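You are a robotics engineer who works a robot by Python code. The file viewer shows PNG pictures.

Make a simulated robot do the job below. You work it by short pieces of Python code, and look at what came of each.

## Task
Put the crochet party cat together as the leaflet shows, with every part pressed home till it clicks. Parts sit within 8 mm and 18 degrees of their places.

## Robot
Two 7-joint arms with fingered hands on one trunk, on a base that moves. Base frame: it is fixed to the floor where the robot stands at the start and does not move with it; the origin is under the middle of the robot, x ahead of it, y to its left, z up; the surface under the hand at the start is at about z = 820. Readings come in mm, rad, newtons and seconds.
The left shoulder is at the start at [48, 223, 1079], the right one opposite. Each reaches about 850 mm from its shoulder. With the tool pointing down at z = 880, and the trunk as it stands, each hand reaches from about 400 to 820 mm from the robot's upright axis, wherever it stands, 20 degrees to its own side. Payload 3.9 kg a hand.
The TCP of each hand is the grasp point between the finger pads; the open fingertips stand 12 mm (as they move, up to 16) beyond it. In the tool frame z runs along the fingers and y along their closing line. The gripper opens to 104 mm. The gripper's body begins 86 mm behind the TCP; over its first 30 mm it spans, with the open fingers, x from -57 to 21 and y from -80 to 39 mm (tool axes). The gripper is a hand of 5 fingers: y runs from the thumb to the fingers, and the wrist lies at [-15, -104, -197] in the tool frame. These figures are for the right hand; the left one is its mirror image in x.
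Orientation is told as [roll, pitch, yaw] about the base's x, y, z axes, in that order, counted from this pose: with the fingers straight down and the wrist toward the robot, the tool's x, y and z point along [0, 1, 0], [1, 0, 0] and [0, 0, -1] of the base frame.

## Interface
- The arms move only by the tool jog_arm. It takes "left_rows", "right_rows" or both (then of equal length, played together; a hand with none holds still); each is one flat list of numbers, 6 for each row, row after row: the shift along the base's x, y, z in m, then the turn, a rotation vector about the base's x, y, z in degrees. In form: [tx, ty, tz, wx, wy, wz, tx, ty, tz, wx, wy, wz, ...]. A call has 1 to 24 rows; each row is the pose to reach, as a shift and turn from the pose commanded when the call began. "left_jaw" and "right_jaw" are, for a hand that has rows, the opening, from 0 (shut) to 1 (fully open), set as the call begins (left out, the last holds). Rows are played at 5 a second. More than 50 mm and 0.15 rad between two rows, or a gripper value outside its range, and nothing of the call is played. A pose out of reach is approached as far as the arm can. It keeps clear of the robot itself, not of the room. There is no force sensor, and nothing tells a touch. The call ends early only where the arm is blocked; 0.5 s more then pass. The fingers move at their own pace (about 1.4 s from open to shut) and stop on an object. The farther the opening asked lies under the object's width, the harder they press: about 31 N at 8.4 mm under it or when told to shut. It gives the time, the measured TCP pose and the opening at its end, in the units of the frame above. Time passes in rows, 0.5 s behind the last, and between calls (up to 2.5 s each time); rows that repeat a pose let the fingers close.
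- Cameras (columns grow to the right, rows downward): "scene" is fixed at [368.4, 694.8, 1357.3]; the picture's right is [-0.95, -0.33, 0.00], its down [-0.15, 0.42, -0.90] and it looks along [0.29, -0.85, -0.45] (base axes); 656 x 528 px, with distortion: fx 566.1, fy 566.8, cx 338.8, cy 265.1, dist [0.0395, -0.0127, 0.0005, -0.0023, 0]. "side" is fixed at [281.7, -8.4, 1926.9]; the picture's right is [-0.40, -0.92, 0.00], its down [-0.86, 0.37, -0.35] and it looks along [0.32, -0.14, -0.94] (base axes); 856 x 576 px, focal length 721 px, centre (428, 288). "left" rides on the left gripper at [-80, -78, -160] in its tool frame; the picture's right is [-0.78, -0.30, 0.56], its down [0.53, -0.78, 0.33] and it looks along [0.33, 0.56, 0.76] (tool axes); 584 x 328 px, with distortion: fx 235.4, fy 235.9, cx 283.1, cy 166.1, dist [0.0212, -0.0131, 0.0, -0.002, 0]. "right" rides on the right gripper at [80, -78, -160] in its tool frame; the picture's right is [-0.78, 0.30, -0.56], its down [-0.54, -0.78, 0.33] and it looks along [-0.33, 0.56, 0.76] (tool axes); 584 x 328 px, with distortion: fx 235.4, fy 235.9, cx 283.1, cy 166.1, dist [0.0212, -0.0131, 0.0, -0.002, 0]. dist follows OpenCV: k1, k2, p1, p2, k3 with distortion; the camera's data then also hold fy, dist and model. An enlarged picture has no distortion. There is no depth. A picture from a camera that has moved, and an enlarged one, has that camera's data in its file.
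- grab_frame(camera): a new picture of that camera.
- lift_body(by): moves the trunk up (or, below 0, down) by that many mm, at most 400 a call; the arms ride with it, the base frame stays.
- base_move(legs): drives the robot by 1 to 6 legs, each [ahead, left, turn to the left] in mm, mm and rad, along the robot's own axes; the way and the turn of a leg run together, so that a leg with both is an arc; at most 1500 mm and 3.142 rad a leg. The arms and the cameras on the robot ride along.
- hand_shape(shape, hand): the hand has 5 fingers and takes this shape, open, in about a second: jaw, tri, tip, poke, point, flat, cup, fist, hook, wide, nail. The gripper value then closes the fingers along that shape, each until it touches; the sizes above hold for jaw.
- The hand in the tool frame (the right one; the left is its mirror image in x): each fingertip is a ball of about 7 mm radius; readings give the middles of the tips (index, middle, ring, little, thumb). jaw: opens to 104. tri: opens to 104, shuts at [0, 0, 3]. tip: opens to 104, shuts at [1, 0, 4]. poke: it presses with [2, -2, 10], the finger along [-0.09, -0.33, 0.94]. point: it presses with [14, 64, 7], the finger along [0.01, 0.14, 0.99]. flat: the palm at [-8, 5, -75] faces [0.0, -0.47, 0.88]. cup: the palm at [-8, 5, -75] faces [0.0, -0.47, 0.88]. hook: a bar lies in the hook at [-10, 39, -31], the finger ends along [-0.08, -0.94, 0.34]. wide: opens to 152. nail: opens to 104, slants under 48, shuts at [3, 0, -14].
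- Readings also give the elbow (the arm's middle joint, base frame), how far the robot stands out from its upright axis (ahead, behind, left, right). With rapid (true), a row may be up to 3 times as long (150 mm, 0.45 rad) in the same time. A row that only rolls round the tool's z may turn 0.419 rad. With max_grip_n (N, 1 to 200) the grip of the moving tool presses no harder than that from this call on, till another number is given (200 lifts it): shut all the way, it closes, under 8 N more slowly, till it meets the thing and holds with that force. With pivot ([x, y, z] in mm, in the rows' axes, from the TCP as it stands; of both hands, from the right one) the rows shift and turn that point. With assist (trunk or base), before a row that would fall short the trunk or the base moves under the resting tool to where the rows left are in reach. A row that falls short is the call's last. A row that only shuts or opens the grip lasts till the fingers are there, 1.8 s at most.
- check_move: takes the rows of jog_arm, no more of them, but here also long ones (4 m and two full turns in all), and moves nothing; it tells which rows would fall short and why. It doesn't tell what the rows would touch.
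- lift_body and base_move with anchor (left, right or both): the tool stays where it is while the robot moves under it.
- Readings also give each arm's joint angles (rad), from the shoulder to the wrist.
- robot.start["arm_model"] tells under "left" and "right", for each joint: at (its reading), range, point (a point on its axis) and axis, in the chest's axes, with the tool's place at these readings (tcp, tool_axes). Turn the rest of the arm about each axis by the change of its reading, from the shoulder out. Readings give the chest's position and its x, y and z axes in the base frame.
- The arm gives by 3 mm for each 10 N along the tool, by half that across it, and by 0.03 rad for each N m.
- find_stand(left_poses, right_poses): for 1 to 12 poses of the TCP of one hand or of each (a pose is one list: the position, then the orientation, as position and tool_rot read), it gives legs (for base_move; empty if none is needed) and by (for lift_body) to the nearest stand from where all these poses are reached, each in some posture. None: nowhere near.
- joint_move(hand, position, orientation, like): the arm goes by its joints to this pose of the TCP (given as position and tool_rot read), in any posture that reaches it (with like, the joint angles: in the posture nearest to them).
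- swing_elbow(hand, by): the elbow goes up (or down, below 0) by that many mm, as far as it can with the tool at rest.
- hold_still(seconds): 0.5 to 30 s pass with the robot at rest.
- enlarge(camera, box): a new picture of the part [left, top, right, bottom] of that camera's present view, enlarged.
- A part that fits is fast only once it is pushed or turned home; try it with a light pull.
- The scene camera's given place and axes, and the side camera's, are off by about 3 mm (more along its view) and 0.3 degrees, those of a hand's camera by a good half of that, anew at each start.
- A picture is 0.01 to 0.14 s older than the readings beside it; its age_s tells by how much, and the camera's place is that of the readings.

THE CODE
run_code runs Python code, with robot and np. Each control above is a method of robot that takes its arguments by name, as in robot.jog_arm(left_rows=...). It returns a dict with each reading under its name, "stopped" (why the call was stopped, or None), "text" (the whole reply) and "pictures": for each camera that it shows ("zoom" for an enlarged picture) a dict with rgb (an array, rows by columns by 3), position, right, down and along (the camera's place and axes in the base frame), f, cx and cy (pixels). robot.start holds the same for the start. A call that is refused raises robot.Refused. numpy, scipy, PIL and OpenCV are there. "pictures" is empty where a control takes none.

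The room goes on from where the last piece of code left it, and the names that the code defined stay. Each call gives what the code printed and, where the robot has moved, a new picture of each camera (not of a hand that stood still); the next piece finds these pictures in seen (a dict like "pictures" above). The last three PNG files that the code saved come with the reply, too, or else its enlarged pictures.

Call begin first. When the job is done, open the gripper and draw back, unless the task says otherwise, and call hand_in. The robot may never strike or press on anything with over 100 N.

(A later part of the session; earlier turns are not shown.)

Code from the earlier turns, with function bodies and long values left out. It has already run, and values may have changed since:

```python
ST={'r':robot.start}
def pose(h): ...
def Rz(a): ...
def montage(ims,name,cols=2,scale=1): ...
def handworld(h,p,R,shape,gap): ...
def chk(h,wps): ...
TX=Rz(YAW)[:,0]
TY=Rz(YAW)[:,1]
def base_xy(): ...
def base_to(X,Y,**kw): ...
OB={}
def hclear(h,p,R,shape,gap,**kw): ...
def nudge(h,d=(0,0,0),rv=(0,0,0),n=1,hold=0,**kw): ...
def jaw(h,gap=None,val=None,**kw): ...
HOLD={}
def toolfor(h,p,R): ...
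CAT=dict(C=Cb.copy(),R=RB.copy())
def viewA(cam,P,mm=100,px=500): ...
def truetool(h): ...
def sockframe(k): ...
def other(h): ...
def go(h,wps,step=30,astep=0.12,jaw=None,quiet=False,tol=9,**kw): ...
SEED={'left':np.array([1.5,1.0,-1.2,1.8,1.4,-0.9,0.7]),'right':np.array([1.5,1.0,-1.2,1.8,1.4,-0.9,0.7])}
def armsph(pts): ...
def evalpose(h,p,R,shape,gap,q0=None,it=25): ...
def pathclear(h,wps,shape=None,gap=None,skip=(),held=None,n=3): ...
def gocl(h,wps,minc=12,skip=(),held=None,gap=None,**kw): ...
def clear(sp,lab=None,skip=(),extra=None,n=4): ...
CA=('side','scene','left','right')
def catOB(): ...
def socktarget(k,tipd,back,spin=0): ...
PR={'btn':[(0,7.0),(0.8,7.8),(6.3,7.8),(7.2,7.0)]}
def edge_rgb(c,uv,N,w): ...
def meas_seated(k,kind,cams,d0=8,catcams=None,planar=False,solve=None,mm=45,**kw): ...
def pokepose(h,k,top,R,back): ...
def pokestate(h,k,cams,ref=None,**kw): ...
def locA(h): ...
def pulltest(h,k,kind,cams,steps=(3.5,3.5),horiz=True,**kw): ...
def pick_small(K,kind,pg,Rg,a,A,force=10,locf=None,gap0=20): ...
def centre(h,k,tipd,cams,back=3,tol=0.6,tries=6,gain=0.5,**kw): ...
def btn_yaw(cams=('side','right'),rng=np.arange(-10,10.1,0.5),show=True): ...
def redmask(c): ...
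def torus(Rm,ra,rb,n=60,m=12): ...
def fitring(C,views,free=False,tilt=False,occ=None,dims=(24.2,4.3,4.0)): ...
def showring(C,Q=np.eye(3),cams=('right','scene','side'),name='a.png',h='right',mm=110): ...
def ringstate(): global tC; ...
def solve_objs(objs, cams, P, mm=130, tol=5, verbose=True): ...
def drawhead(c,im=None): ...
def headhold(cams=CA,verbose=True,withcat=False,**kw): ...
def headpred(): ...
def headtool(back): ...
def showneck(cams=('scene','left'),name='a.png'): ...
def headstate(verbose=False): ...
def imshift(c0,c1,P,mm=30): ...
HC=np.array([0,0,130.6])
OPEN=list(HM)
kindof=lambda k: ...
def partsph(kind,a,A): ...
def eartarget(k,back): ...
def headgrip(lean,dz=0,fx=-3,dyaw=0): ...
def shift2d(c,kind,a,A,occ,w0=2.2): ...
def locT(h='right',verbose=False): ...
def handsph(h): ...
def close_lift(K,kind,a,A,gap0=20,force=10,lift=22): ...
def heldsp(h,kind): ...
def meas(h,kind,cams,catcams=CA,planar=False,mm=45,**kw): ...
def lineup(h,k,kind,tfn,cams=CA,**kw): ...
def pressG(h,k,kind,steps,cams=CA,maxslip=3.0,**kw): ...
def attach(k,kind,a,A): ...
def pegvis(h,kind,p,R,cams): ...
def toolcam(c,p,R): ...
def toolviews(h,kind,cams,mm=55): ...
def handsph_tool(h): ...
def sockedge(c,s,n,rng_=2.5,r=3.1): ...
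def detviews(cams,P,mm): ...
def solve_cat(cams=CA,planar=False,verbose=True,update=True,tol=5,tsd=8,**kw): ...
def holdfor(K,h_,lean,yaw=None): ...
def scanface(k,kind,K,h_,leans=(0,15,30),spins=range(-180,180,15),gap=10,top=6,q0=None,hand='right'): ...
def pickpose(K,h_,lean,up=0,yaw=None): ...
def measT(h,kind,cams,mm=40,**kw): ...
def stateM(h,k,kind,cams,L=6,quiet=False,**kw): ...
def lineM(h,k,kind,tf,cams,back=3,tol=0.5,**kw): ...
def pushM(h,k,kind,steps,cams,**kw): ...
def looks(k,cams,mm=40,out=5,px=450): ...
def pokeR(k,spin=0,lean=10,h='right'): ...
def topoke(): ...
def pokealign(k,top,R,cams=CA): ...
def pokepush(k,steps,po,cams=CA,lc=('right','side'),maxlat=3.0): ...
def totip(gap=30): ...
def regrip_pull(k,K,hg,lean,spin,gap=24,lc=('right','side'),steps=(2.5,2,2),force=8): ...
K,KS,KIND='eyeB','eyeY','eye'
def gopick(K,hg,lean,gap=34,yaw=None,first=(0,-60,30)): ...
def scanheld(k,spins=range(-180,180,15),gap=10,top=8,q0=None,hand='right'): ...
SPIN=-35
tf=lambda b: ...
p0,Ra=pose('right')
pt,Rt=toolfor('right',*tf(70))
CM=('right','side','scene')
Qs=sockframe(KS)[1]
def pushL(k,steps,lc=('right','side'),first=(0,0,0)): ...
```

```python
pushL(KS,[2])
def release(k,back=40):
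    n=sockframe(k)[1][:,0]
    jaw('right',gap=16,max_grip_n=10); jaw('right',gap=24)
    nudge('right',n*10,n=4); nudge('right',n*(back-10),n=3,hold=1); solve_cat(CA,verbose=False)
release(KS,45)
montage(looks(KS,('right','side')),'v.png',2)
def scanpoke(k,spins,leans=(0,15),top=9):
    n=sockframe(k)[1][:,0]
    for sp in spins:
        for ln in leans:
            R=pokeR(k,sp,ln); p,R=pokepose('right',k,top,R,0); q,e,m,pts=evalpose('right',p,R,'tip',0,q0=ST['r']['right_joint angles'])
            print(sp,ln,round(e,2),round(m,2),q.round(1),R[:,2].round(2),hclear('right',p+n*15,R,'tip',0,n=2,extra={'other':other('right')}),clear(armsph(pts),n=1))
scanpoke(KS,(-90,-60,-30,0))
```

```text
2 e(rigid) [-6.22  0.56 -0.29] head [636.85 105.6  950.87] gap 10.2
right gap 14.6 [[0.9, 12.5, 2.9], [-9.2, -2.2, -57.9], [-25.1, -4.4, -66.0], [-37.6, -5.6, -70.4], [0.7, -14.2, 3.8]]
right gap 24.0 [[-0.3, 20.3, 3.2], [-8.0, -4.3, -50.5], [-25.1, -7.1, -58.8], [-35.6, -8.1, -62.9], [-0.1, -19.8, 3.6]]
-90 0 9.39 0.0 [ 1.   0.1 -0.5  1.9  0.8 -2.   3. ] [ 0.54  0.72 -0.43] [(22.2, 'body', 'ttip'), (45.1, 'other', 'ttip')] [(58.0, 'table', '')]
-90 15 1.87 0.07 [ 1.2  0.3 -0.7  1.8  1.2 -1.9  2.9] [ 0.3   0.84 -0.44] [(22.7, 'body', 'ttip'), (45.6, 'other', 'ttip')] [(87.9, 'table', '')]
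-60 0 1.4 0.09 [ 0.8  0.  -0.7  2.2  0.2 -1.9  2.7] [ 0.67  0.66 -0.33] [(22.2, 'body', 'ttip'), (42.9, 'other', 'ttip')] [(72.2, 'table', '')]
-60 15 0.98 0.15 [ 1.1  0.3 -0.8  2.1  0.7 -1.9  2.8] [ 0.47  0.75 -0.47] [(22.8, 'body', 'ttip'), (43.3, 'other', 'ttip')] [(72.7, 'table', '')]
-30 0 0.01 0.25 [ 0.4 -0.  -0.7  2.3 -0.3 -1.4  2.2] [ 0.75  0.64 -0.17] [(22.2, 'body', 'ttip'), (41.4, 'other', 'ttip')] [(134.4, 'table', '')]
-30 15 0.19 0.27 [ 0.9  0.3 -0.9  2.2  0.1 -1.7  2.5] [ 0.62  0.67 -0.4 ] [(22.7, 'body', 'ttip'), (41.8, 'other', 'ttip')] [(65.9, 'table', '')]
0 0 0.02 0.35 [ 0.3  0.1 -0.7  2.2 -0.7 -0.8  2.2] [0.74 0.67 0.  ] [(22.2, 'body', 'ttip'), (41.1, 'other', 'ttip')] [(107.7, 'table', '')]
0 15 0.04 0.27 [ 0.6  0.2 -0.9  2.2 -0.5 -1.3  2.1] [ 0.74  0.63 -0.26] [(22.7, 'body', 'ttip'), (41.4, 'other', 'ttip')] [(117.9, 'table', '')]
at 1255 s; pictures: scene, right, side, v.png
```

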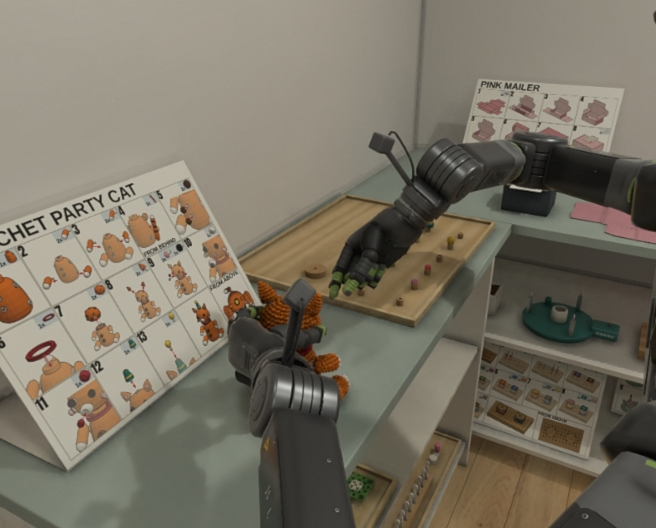

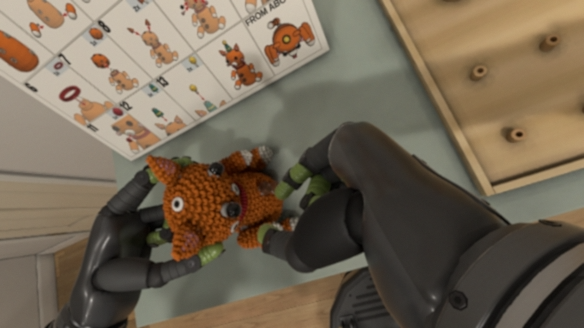

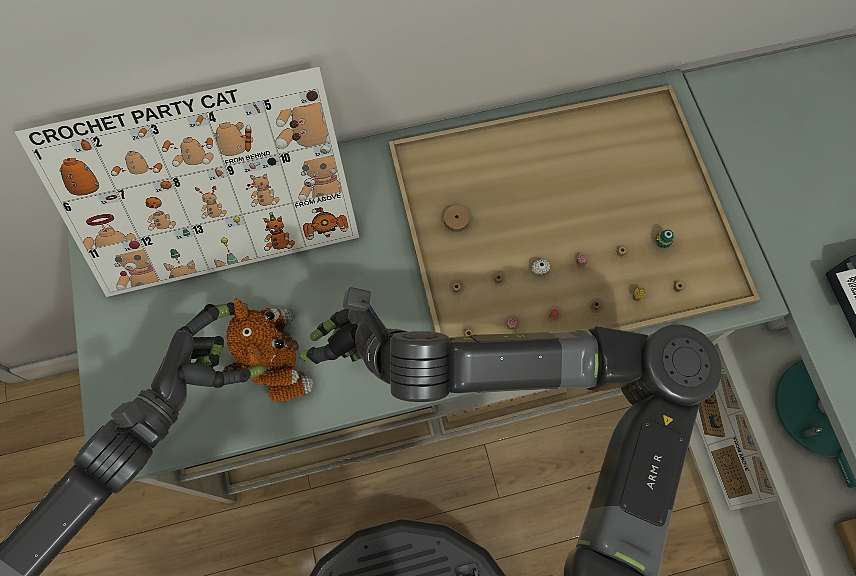

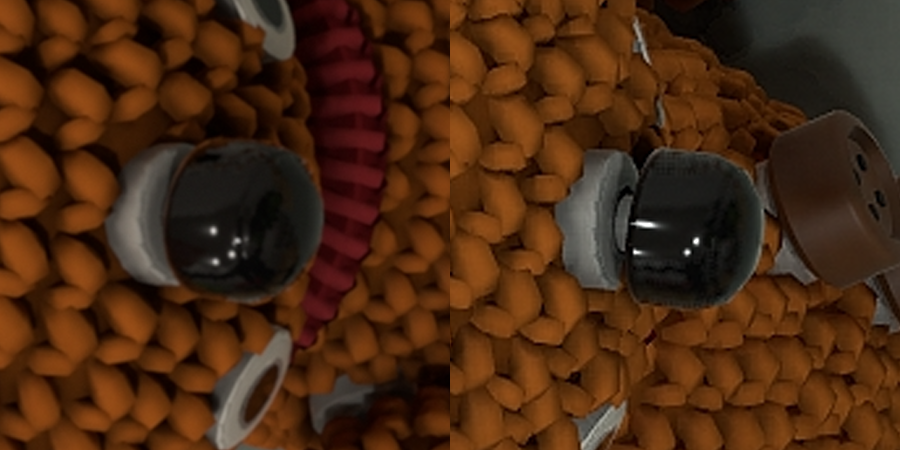

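```python
attach('eyeY','eye',*socktarget('eyeY',9.3,-8))
pl,Rl=pose('left'); C0,RC0=CAT['C'].copy(),CAT['R'].copy(); ql=np.array(ST['r']['left_joint angles'])
def turned(d,shift=(0,0,0)):
    Q=Rz(d); c=C0+np.array(shift,float); return c,Q@RC0,c+Q@(pl-C0),Q@Rl
for d in (-40,-30,-20,-10,0,15,30,45,55):
    c,R,p,Rh=turned(d); q,e,m,pts=evalpose('left',p,Rh,'tri',74,q0=ql)
    print(d,round(e,2),round(m,2),q.round(1),hclear('left',p,Rh,'tri',74,skip=('body',),n=2),clear(armsph(pts),skip=('body',),n=1))
```

```text
-40 0.09 0.4 [ 1.8  0.7 -2.2  1.4  0.3  0.9  2.6] [(94.5, 'table', 'curl'), (126.6, 'leaflet', 'palm')] [(133.4, 'table', '')]
-30 0.08 0.41 [ 1.9  0.8 -2.2  1.6  0.3  0.6  2.5] [(94.5, 'table', 'curl'), (139.0, 'leaflet', 'palm')] [(133.5, 'table', '')]
-20 0.02 0.75 [ 1.   0.9 -0.9  1.8  2.1 -0.6  0.5] [(94.5, 'table', 'curl'), (153.2, 'leaflet', 'palm')] [(120.5, 'table', '')]
-10 0.01 0.59 [ 1.2  1.  -1.3  1.9  1.8 -0.3  0.8] [(94.5, 'table', 'curl'), (163.4, 'leaflet', 'mtip')] [(133.6, 'table', '')]
0 0.0 0.45 [ 0.9  1.  -1.   2.1  0.9 -0.4  1.7] [(94.5, 'table', 'curl'), (166.4, 'leaflet', 'mtip')] [(131.9, 'table', '')]
15 0.01 0.29 [ 0.6  0.8 -0.6  2.2  0.4 -0.8  1.9] [(94.5, 'table', 'curl'), (169.8, 'leaflet', 'mtip')] [(127.9, 'table', '')]
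30 0.07 0.19 [ 0.5  0.5 -0.6  2.3  0.  -1.1  2. ] [(94.5, 'table', 'curl'), (175.2, 'leaflet', 'mtip')] [(128.3, 'table', '')]
45 0.1 0.18 [ 0.4  0.3 -0.6  2.3 -0.4 -1.3  2. ] [(94.5, 'table', 'curl'), (182.6, 'leaflet', 'mtip')] [(130.7, 'table', '')]
55 0.03 0.23 [ 0.4  0.1 -0.7  2.3 -0.6 -1.4  2. ] [(94.5, 'table', 'curl'), (188.3, 'leaflet', 'mtip')] [(132.1, 'table', '')]
at 1255 s; pictures: none, as the robot has not moved
```

```python
def scenario(d,dx,dy,jobs,ql=None,qr=None):
    old=dict(CAT); oldOB=OB['body'].copy(); sh=TX*dx+TY*dy
    c,R,p,Rh=turned(d,sh); CAT.update(C=c,R=R)
    q,e,m,pts=evalpose('left',p,Rh,'tri',74,q0=ST['r']['left_joint angles']); s=f'd {d} dx {dx} dy {dy} left {m if e<1 else -1:.2f} |'
    lsp=handworld('left',p,Rh,'tri',74)[0]
    for k,mode,spins in jobs:
        s+=f' {k}/{mode}:'
        for sp in spins:
            if mode=='poke': Rt=pokeR(k,sp,10); pt,Rt=pokepose('right',k,9,Rt,0)
            else: t,Q=holdfor('chkA',4,30); a,A=socktarget(k,9.3,-7,sp); Rt=A@Q.T; pt=a-Rt@t
            q,e,m,pts=evalpose('right',pt,Rt,'tip',10,q0=SEED['right'],it=20)
            s2=handworld('right',pt,Rt,'tip',0 if mode=='poke' else 22)[0]; co=(np.linalg.norm(s2[:,None,:3]-lsp[None,:,:3],axis=2)-s2[:,None,3]-lsp[None,:,3]).min()
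            zmin=min((s2[:,2]-s2[:,3]).min(),(armsph(pts)[:,2]-armsph(pts)[:,3]).min())-845
            s+=f' [{sp}: {m if e<1 else -1:.2f} o{co:.0f} z{zmin:.0f}]'
    CAT.update(old); print(s)
for d in (15,30,45):
    for dx in (0,70,120):
        scenario(d,dx,0,[('eyeY','poke',(-30,0)),('chkY','ins',(-75,-45,-15)),('chkY','poke',(-30,0))])
print()
for d in (0,-15,-30):
    for dx in (-40,0,40):
        scenario(d,dx,0,[('chkN','ins',(-60,-30,0,30,60)),('chkN','poke',(-30,0))])
```

```text
d 15 dx 0 dy 0 left 0.29 | eyeY/poke: [-30: 0.31 o30 z-25] [0: 0.32 o29 z-72] chkY/ins: [-75: 0.63 o13 z44] [-45: 0.46 o6 z-19] [-15: 0.30 o1 z-37] chkY/poke: [-30: 0.25 o12 z-111] [0: 0.34 o13 z-125]
d 15 dx 70 dy 0 left 0.54 | eyeY/poke: [-30: 0.56 o30 z13] [0: 0.56 o29 z-59] chkY/ins: [-75: 0.83 o13 z44] [-45: 0.63 o6 z47] [-15: 0.55 o1 z3] chkY/poke: [-30: 0.30 o12 z-93] [0: 0.31 o13 z-115]
d 15 dx 120 dy 0 left 0.74 | eyeY/poke: [-30: 0.76 o30 z39] [0: 0.71 o29 z-45] chkY/ins: [-75: 0.83 o13 z44] [-45: 0.77 o6 z47] [-15: 0.75 o1 z29] chkY/poke: [-30: 0.30 o12 z-76] [0: 0.30 o13 z-102]
d 30 dx 0 dy 0 left 0.19 | eyeY/poke: [-30: 0.46 o30 z55] [0: 0.47 o29 z-31] chkY/ins: [-75: 0.86 o13 z44] [-45: 0.68 o6 z47] [-15: 0.44 o1 z46] chkY/poke: [-30: 0.28 o12 z-98] [0: 0.32 o13 z-119]
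d 30 dx 70 dy 0 left 0.43 | eyeY/poke: [-30: 0.74 o30 z74] [0: 0.74 o29 z-8] chkY/ins: [-75: 0.74 o13 z44] [-45: 0.95 o6 z47] [-15: 0.71 o1 z54] chkY/poke: [-30: 0.52 o12 z-72] [0: 0.53 o13 z-104]
d 30 dx 120 dy 0 left 0.62 | eyeY/poke: [-30: 0.91 o30 z74] [0: 0.88 o29 z17] chkY/ins: [-75: 0.61 o13 z44] [-45: 0.83 o6 z47] [-15: 0.92 o1 z54] chkY/poke: [-30: 0.58 o12 z-48] [0: 0.51 o13 z-90]
d 45 dx 0 dy 0 left 0.18 | eyeY/poke: [-30: 0.68 o30 z74] [0: 0.70 o29 z56] chkY/ins: [-75: 0.57 o13 z44] [-45: 0.95 o6 z47] [-15: 0.66 o1 z54] chkY/poke: [-30: 0.41 o12 z-34] [0: 0.40 o13 z-86]
d 45 dx 70 dy 0 left 0.41 | eyeY/poke: [-30: 0.96 o30 z74] [0: 0.91 o29 z25] chkY/ins: [-75: 0.39 o13 z44] [-45: 0.81 o6 z47] [-15: 0.97 o1 z54] chkY/poke: [-30: 0.68 o12 z21] [0: 0.64 o13 z-67]
d 45 dx 120 dy 0 left 0.59 | eyeY/poke: [-30: 0.84 o30 z74] [0: 0.76 o29 z22] chkY/ins: [-75: -1.00 o13 z44] [-45: 0.65 o6 z47] [-15: 0.85 o1 z54] chkY/poke: [-30: 0.78 o12 z40] [0: 0.73 o13 z-48]

d 0 dx -40 dy 0 left 0.31 | chkN/ins: [-60: -1.00 o10 z49] [-30: 0.44 o4 z57] [0: 0.62 o3 z47] [30: 0.51 o3 z-11] [60: 0.33 o7 z-42] chkN/poke: [-30: 0.77 o19 z34] [0: 0.57 o18 z-38]
d 0 dx 0 dy 0 left 0.45 | chkN/ins: [-60: -1.00 o10 z49] [-30: -1.00 o4 z57] [0: 0.49 o3 z66] [30: 0.43 o3 z25] [60: -1.00 o7 z-41] chkN/poke: [-30: 0.67 o19 z36] [0: 0.50 o18 z-9]
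d 0 dx 40 dy 0 left 0.61 | chkN/ins: [-60: -1.00 o10 z49] [-30: -1.00 o4 z57] [0: -1.00 o3 z66] [30: -1.00 o3 z27] [60: -1.00 o7 z-41] chkN/poke: [-30: 0.52 o19 z36] [0: 0.39 o18 z-2]
d -15 dx -40 dy 0 left 0.51 | chkN/ins: [-60: 0.39 o10 z49] [-30: 0.75 o4 z57] [0: 0.82 o3 z24] [30: 0.66 o3 z-48] [60: 0.38 o7 z-72] chkN/poke: [-30: 0.92 o19 z30] [0: 0.71 o18 z-64]
d -15 dx 0 dy 0 left 0.67 | chkN/ins: [-60: -1.00 o10 z49] [-30: 0.64 o4 z57] [0: 0.73 o3 z35] [30: 0.59 o3 z-29] [60: 0.35 o7 z-42] chkN/poke: [-30: 0.87 o19 z31] [0: 0.63 o18 z-52]
d -15 dx 40 dy 0 left 0.84 | chkN/ins: [-60: -1.00 o10 z49] [-30: 0.41 o4 z57] [0: 0.62 o3 z57] [30: 0.51 o3 z-0] [60: 0.32 o7 z-42] chkN/poke: [-30: 0.77 o19 z36] [0: 0.56 o18 z-31]
d -30 dx -40 dy 0 left 0.41 | chkN/ins: [-60: 0.62 o10 z49] [-30: 0.94 o4 z57] [0: 0.80 o3 z32] [30: 0.77 o3 z-67] [60: 0.99 o7 z-42] chkN/poke: [-30: 0.64 o19 z36] [0: 0.74 o18 z-79]
d -30 dx 0 dy 0 left 0.41 | chkN/ins: [-60: 0.54 o10 z49] [-30: 0.85 o4 z57] [0: 0.92 o3 z28] [30: 0.70 o3 z-58] [60: 0.39 o7 z-86] chkN/poke: [-30: 0.80 o19 z36] [0: 0.72 o18 z-75]
d -30 dx 40 dy 0 left 0.76 | chkN/ins: [-60: 0.40 o10 z49] [-30: 0.75 o4 z57] [0: 0.82 o3 z30] [30: 0.63 o3 z-44] [60: 0.36 o7 z-61] chkN/poke: [-30: 0.97 o19 z36] [0: 0.66 o18 z-63]
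at 1255 s; pictures: none, as the robot has not moved
```

```python
p0,Ra=pose('right'); gocl('right',[(p0+np.array([0,-50,30.]),Ra)])
print(base_xy(), pose('left')[0])
base_to(28,126,anchor='left'); print(ST['r']['stopped'],pose('left')[0])
solve_cat(CA)
print(ST['r']['left_finger_gap'],np.array(ST['r']['left_joint angles']))
```

```text
clear [(52.0, 'body', 'ttip', 0), (80.1, 'other', 'ttip', 0), (133.2, 'table', 'curl', 0)]
right at [ 589.6  -19.6 1002.4] err [-0.3 -1.2 -0.5] [0. 0. 0.] gap 23.8 q [ 1.62  0.85 -1.29  2.12  1.25 -1.19  2.31]
(array([106.4 , 125.74]), -0.162) [637.3 110.3 953.7]
base (array([ 20.68, 122.58]), -0.156)
None [635.6 110.8 953.8]
obj 0 [635.71 104.62 821.03] yaw -93.6 tilt [-0.18  0.14] moved [-0.55 -0.44  0.77] {'side': ['hat'], 'scene': [], 'left': ['hat'], 'right': ['hat', 'muz', 'chkY']}
rms 0.02
73.4 [ 1.3   0.92 -1.36  1.76  1.23 -0.2   1.48]
at 1258 s; pictures: scene, right, side, 4492_zoom.png, 4493_zoom.png, 4494_zoom.png
```

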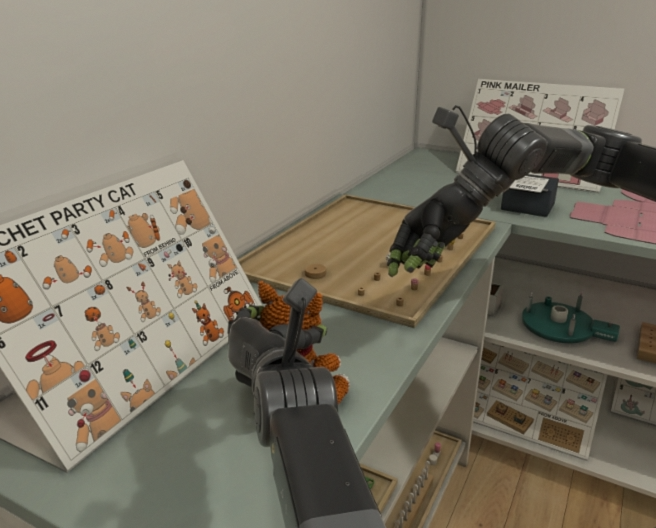

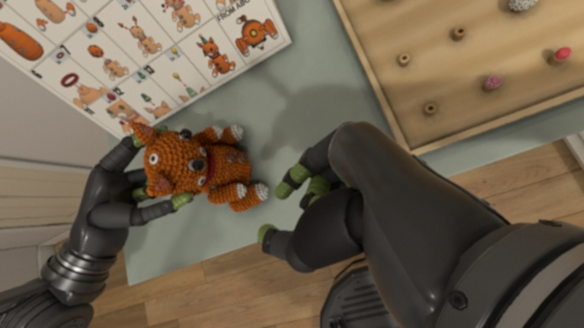

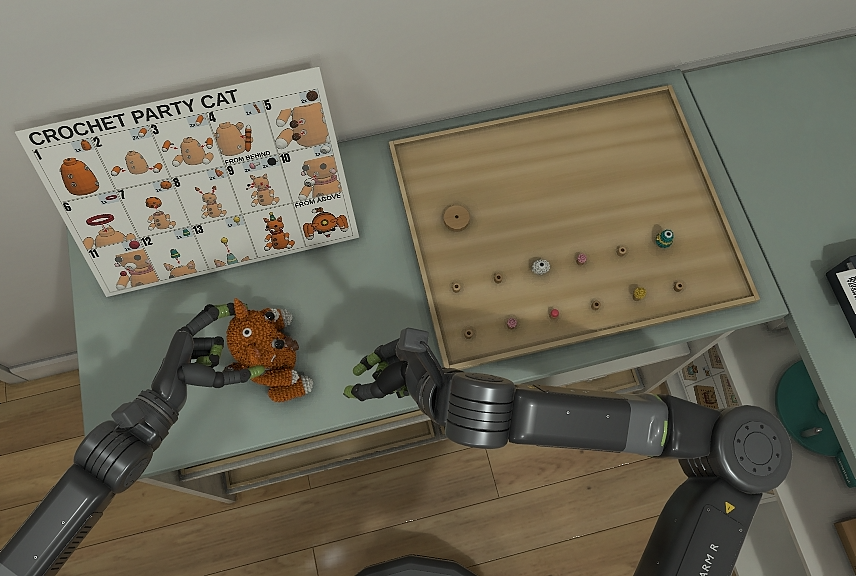

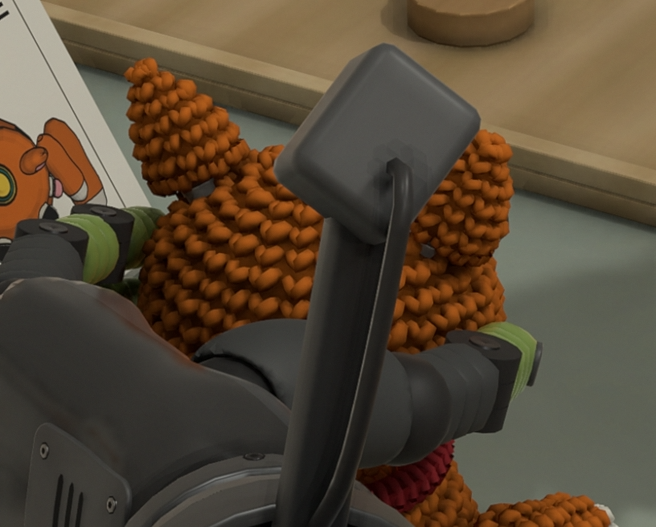

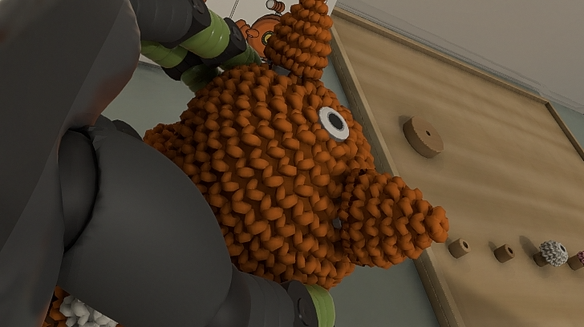

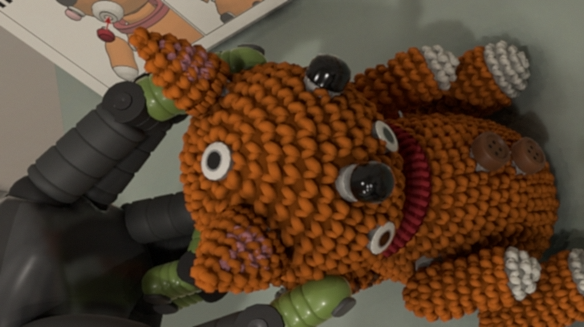

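```python
def turncat(d,shift=(0,0,0),lift=3.5):
    pl,Rl=pose('left'); C0=CAT['C'].copy(); sh=np.array(shift,float); n=max(2,int(abs(d)/5))
    wps=[(pl+[0,0,lift],Rl)]+[(C0+sh*t+Rz(d*t)@(pl-C0)+[0,0,lift],Rz(d*t)@Rl) for t in np.linspace(0,1,n+1)[1:]]
    print(pathclear('left',wps,skip=('body',)),chk('left',wps))
    assert chk('left',wps).startswith('every row')
    nudge('left',(0,0,lift),n=3); go('left',wps[1:],step=8,astep=0.045)
    p1=pose('left')[0]; nudge('left',(0,0,pl[2]-p1[2]-0.2),n=3,hold=2)
    CAT.update(C=C0+sh,R=Rz(d)@CAT['R']); solve_cat(CA,tol=6); catOB()
turncat(42)
P=CAT['C']+CAT['R']@np.array([15,0,90.]); montage([viewA(c,P,220,600) for c in ('side','right')],'v.png',2)
```

```text
[(98.9, 'table', 'curl', 0), (106.2, 'other', 'ttip', 8), (168.9, 'leaflet', 'mtip', 0)] every row is in reach
left at [632.7 109.4 957.5] err [-1.21 -0.26 -0.2 ] [-0.21 -0.02  0.06] gap 73.9 q [ 0.77  0.5  -0.8   2.09 -0.15 -1.24  2.29]
obj 0 [637.6  105.56 821.89] yaw -53.3 tilt [-0.03 -0.27] moved [2.42 0.98 0.86] {'side': ['hat'], 'scene': ['hat'], 'left': ['hat'], 'right': ['hat', 'chkY']}
rms 0.05
at 1266 s; pictures: scene, left, side, v.png
```

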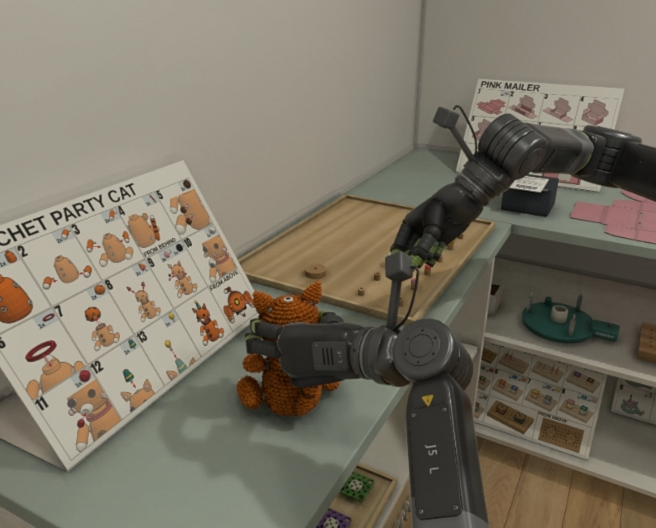

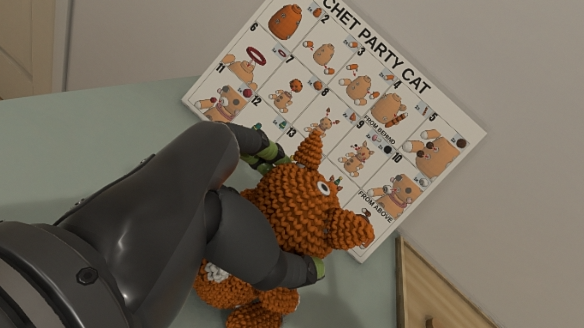

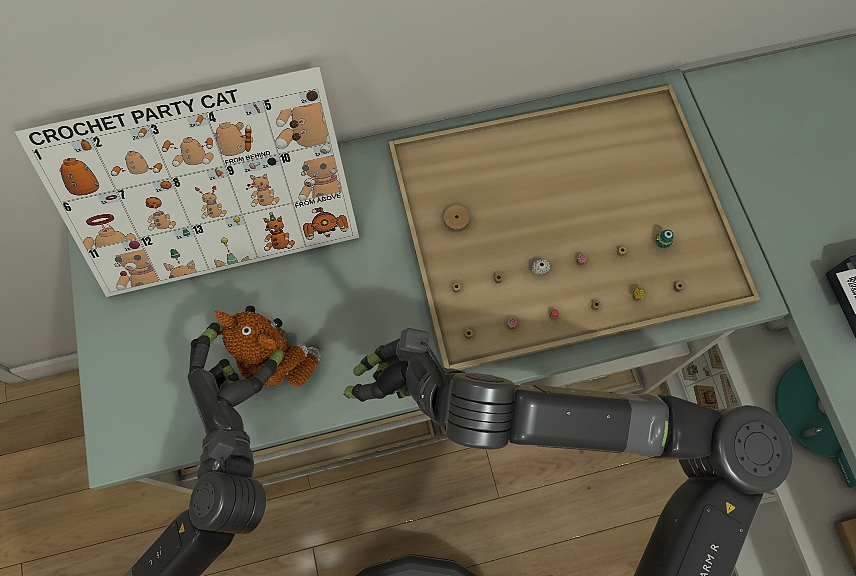

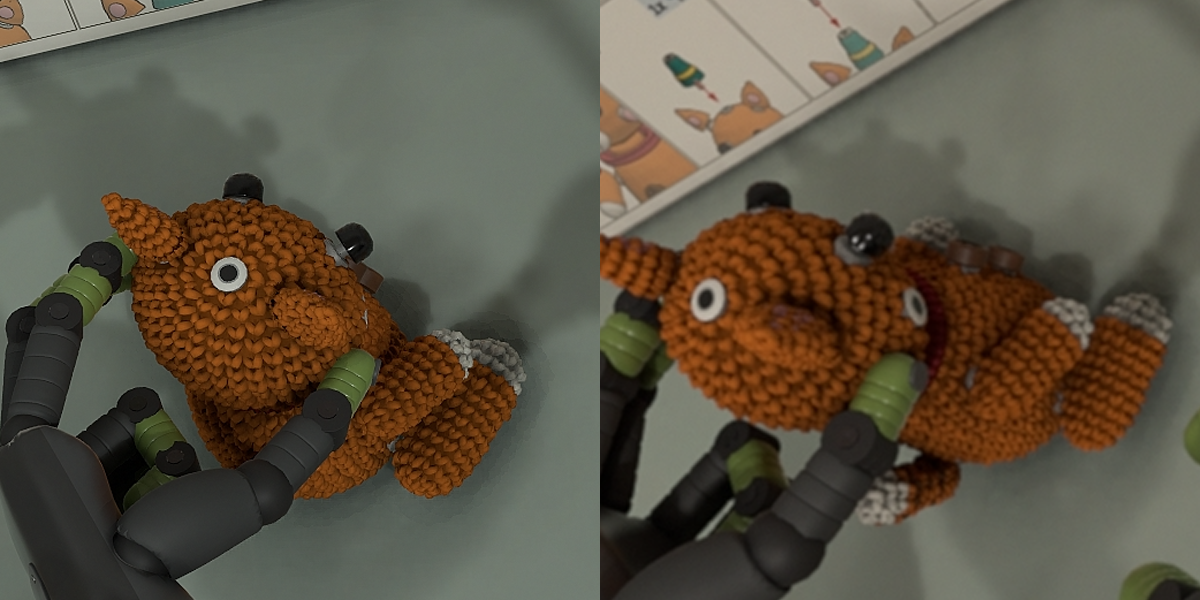

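```python
scanpoke(KS,(-60,-45,-30,-15),leans=(10,))
RP=pokeR(KS,-30,10); TOP=9+2.5
topoke()
gocl('right',[pokepose('right',KS,TOP,RP,60),pokepose('right',KS,TOP,RP,18)],gap=0)
solve_cat(CA)
e,po=pokealign(KS,TOP,RP)
montage(looks(KS,('right','side'),mm=60,out=12),'v.png',2)
```

```text
-60 10 0.0 0.81 [ 1.5  0.4 -1.2  1.3  1.6 -1.2  1.7] [-0.07  0.9  -0.43] [(11.5, 'body', 'ttip'), (43.4, 'other', 'ttip')] [(167.4, 'body', '')]
-45 10 0.0 0.91 [ 1.4  0.5 -1.2  1.4  1.5 -0.9  1.7] [ 0.01  0.92 -0.39] [(11.5, 'body', 'ttip'), (42.5, 'other', 'ttip')] [(168.3, 'body', '')]
-30 10 0.0 0.97 [ 1.4  0.6 -1.2  1.5  1.4 -0.7  1.6] [ 0.07  0.94 -0.33] [(11.5, 'body', 'ttip'), (41.9, 'other', 'ttip')] [(163.6, 'rim', '')]
-15 10 0.0 0.94 [ 1.4  0.6 -1.4  1.6  1.4 -0.3  1.5] [ 0.11  0.96 -0.25] [(11.5, 'body', 'ttip'), (41.6, 'other', 'ttip')] [(132.3, 'rim', '')]
point clear [(105.0, 'other', '')]
[ 2.9 -0.2  3.5]
clear [(16.8, 'body', 'ttip', 10), (46.3, 'other', 'ttip', 10), (102.1, 'table', 'curl', 10)]
right at [647.8  30.3 965.5] err [-2.97 -0.28  0.6 ] [-0.01 -0.06  0.06] gap 0.2 q [ 1.4   0.62 -1.26  1.53  1.48 -0.65  1.53]
obj 0 [634.89 106.56 821.85] yaw -51.6 tilt [ 0.55 -0.71] moved [-2.64  1.62 -0.04] {'side': ['hat'], 'scene': ['hat'], 'left': ['hat'], 'right': ['hat', 'muz', 'chkY']}
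rms 0.07
ball [16.97  0.21 -0.73] cat [611.21 206.71 821.82] yaw -52.4 tilt [0.04 0.02] other gave None tip [2.3, 1.3, 3.4]
ball [14.47  0.45 -0.97] cat [611.35 206.88 821.79] yaw -52.7 tilt [ 0.   -0.01] other gave None tip [2.3, 1.3, 3.4]
ball [14.38  0.42 -0.85] cat [611.35 206.86 821.78] yaw -52.7 tilt [0. 0.] other gave None tip [2.3, 1.3, 3.4]
at 1277 s; pictures: scene, right, side, v.png
```

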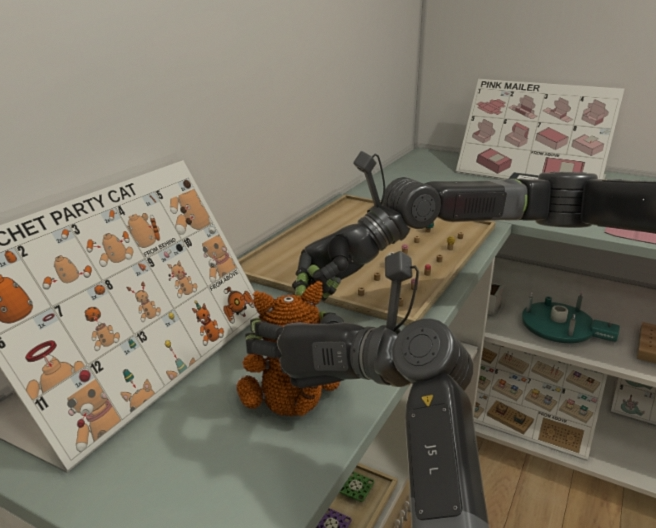

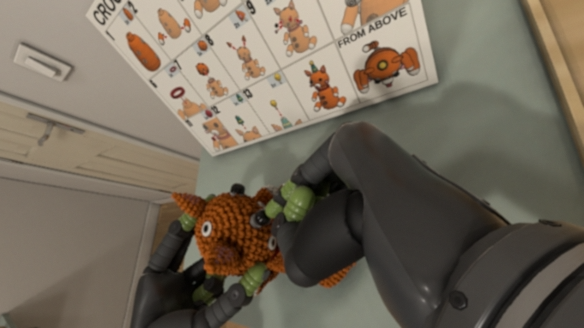

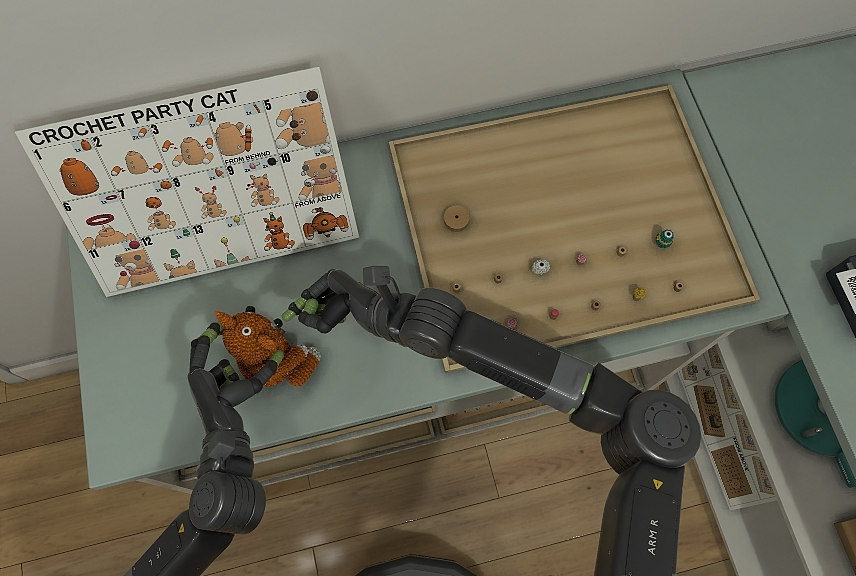

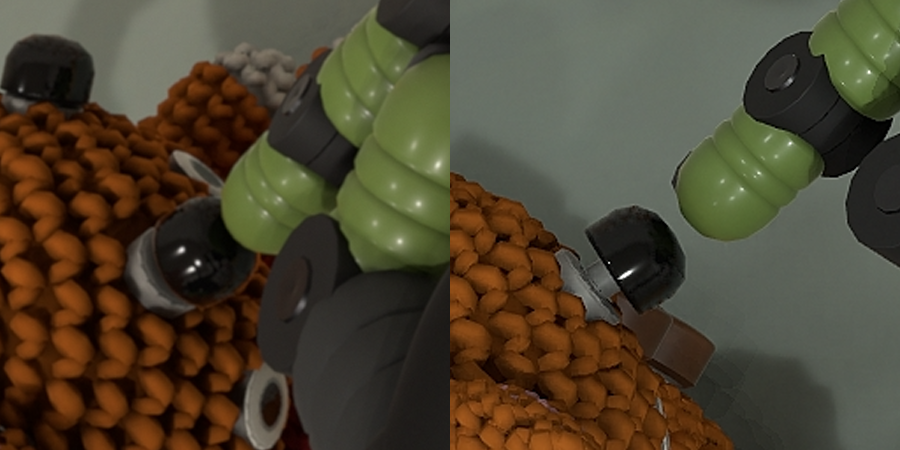

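```python
nudge('right',sockframe(KS)[1]@np.array([0,-0.3,1.2]),n=1,hold=2)
tot=pokepush(KS,[4,3,3,3,2.5,2.5],po,maxlat=3.5)
```

```text
4.0 ball [9.81 0.67 0.29] cat [611.34 206.93 821.8 ] yaw -52.7 tilt [0. 0.] other gave [-0.05  0.03  0.01] tip [2.3, 1.3, 3.4]
  7.0 ball [ 6.53 -0.95  0.34] cat [611.13 207.38 821.66] yaw -52.7 tilt [-0.01  0.02] other gave [-0.36 -0.02 -0.09] tip [1.3, -0.1, 3.8]
 10.0 ball [8.16 0.3  1.12] cat [611.01 208.92 821.29] yaw -52.7 tilt [0.01 0.06] other gave [-1.45 -0.27  0.09] tip [2.0, 0.9, 3.1]
 13.0 ball [8.66 0.26 1.71] cat [609.97 210.63 821.07] yaw -52.7 tilt [-0.03  0.07] other gave [-2.51 -0.09  0.07] tip [2.0, 0.9, 3.1]
 15.5 ball [ 8.68 -0.03  1.96] cat [609.65 211.04 821.06] yaw -52.7 tilt [-0.01  0.01] other gave [-2.68 -0.07  0.14] tip [2.0, 0.9, 3.1]
 18.0 ball [9.27 0.22 2.1 ] cat [609.74 211.44 821.06] yaw -52.7 tilt [0.01 0.01] other gave [-3.38 -0.91  0.92] tip [2.0, 0.1, 3.2]
at 1283 s; pictures: scene, right, side, v.png
```

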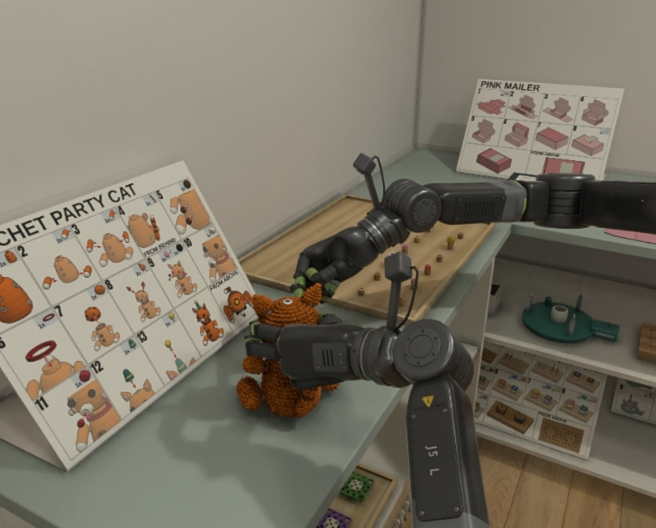

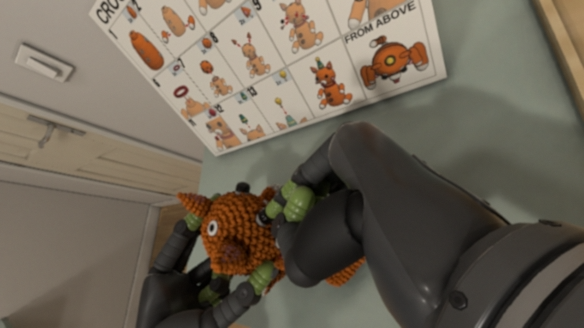

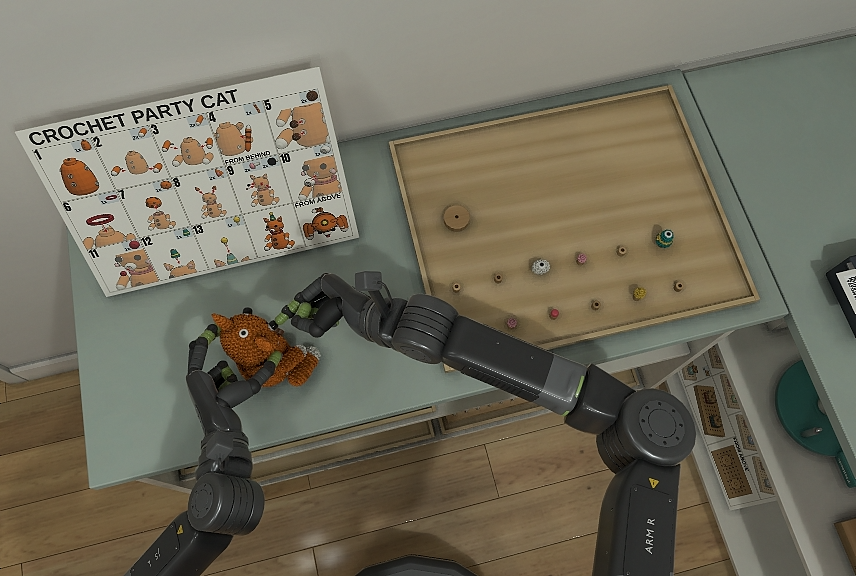

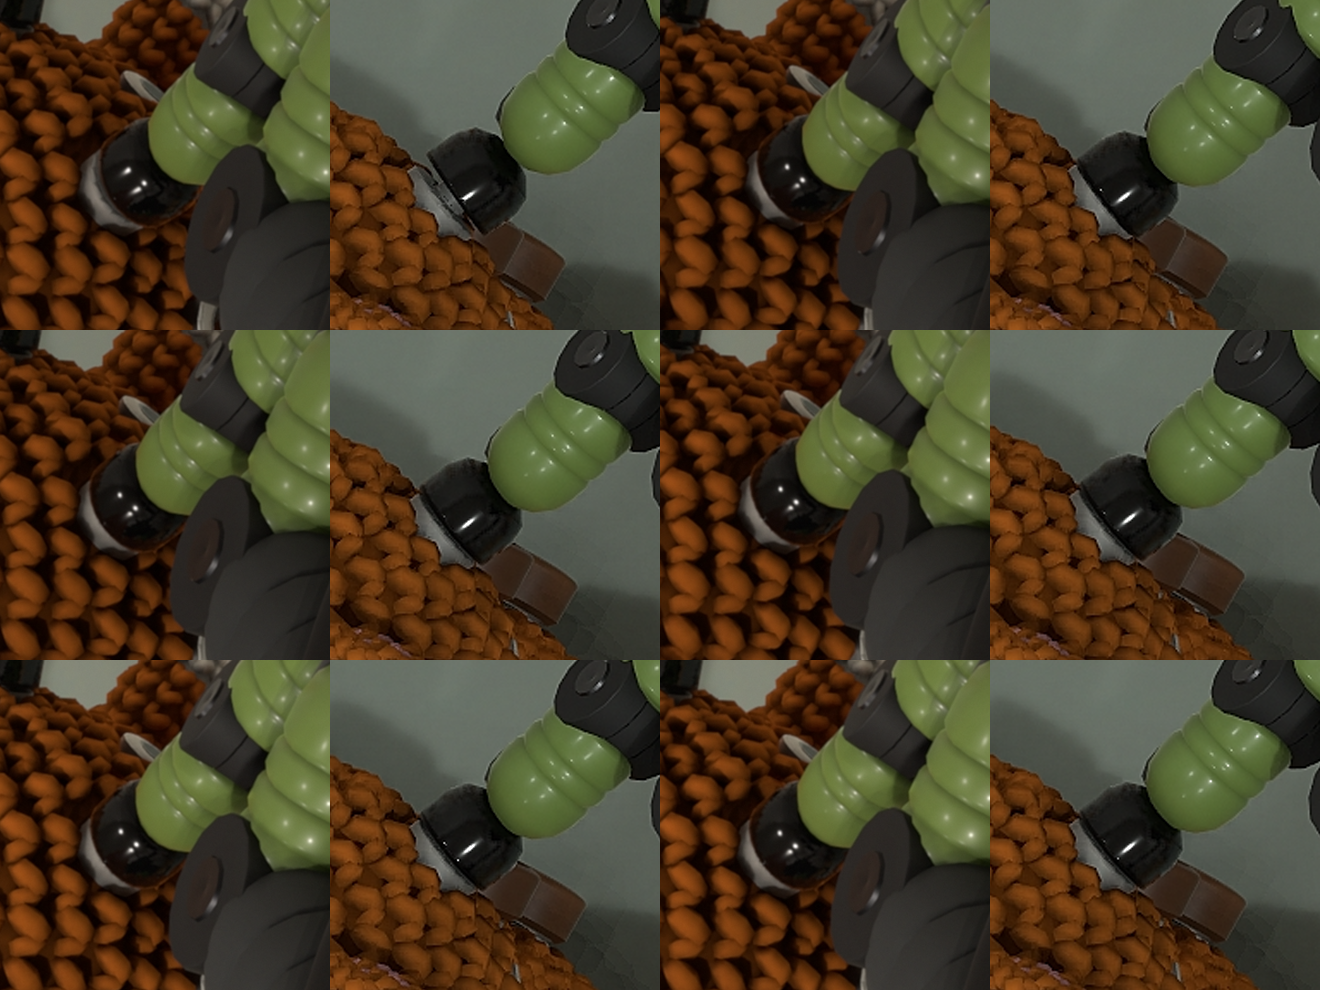

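```python
n=sockframe(KS)[1][:,0]
nudge('right',n*14,n=5); nudge('right',n*28,n=3,hold=1)
solve_cat(CA); totip(26)
n=regrip_pull(KS,K,4.8,20,-10,steps=(2,1.5,1.5))
```

```text
obj 0 [635.42 106.52 821.8 ] yaw -51.6 tilt [ 0.35 -0.62] moved [-0.57 -3.19  0.75] {'side': ['hat'], 'scene': ['hat'], 'left': ['hat'], 'right': ['hat', 'muz', 'chkY']}
rms 0.06
open clear [(30.4, 'body', 'ttip')]
right gap 26.7 [[0.9, 18.5, 3.9], [-9.0, -4.0, -47.9], [-24.8, -6.5, -55.8], [-37.1, -6.9, -62.3], [0.3, -19.1, 2.9]]
servo right err(tool) [-0.71  0.05 -0.04]
servo right err(tool) [ 1.18 -0.21 -1.02]
right gap 10.3 [[0.9, 11.7, 3.6], [-9.3, -3.8, -51.7], [-24.6, -6.7, -59.5], [-36.1, -8.5, -66.2], [-0.3, -12.2, 3.4]]
right gap 9.2 [[0.4, 10.8, 4.2], [-8.5, -3.1, -57.6], [-25.2, -4.9, -64.7], [-36.4, -5.4, -70.6], [-0.3, -12.2, 3.4]]
hand 1.1 head 1.1 gap 8.8
hand 2.3 head 1.4 gap 7.9
hand 5.9 head 0.0 gap 6.8
at 1300 s; pictures: scene, right, side, v.png
```

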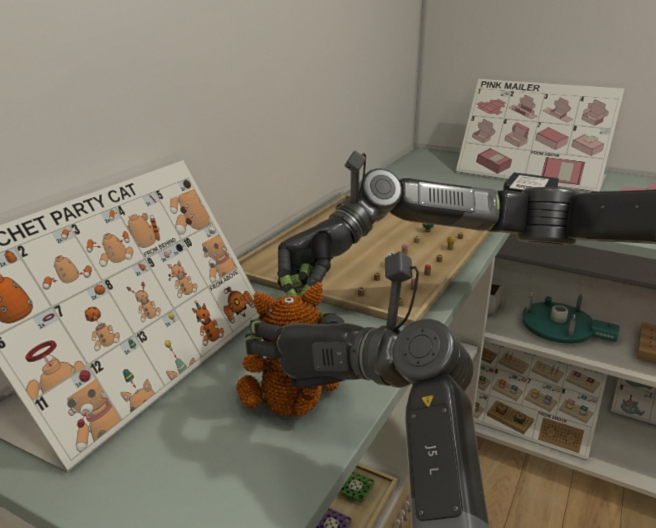

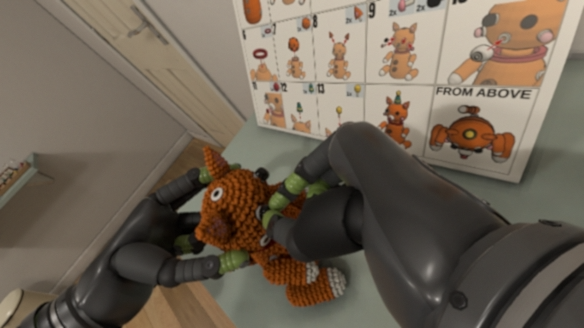

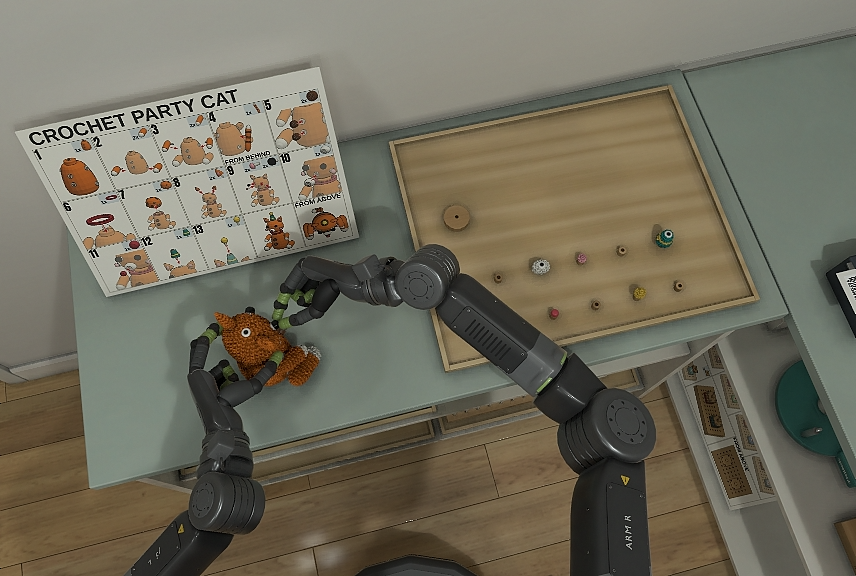

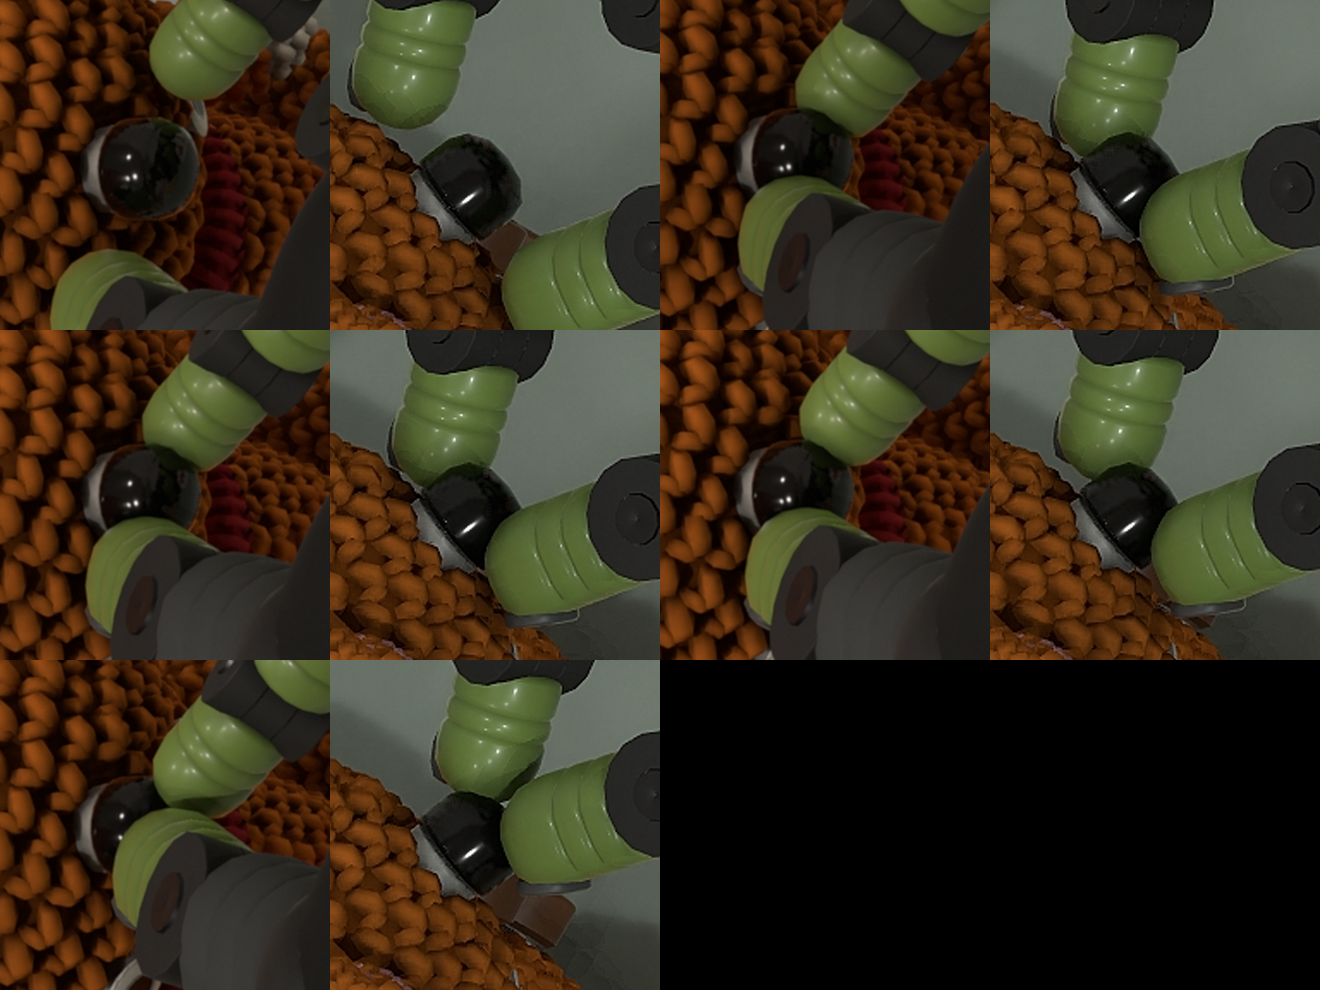

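```python
jaw('right',gap=24,max_grip_n=10); nudge('right',n*10,n=3); nudge('right',n*30,n=3,hold=1)
solve_cat(CA,verbose=False); attach(KS,'eye',*socktarget(KS,9.3,-9.2))
K,KS,KIND='chkB','chkY','chk'; HG=4.2; LEAN=30
print(PR['chk'])
gopick(K,HG,LEAN)
```

```text
right gap 21.6 [[0.0, 18.2, 4.0], [-8.9, -2.8, -50.3], [-25.3, -7.3, -56.1], [-37.3, -7.8, -60.7], [-0.5, -20.0, 3.7]]
[(-9, 2), (-7.5, 5), (-4.5, 7), (-1.5, 7), (0, 5.5)]
right gap 32.9 [[0.3, 23.9, 3.9], [-7.7, -4.2, -46.5], [-25.3, -7.3, -56.1], [-37.3, -7.8, -60.7], [-0.1, -25.1, 3.2]]
clear [(24.9, 'chkB', 'itip', 22), (36.6, 'rim', 'ttip', 22), (40.6, 'tray', 'itip', 22)]
right at [ 537.2 -267.8  879.5] err [ 1.3   4.31 -0.92] [ 0.41 -0.13 -0.32] gap 33.9 q [ 1.67  0.87 -1.68  1.89  0.72 -1.54  0.92]
servo right err(tool) [-0.29  0.24  0.65]
at 1314 s; pictures: scene, right, side, b.png
```

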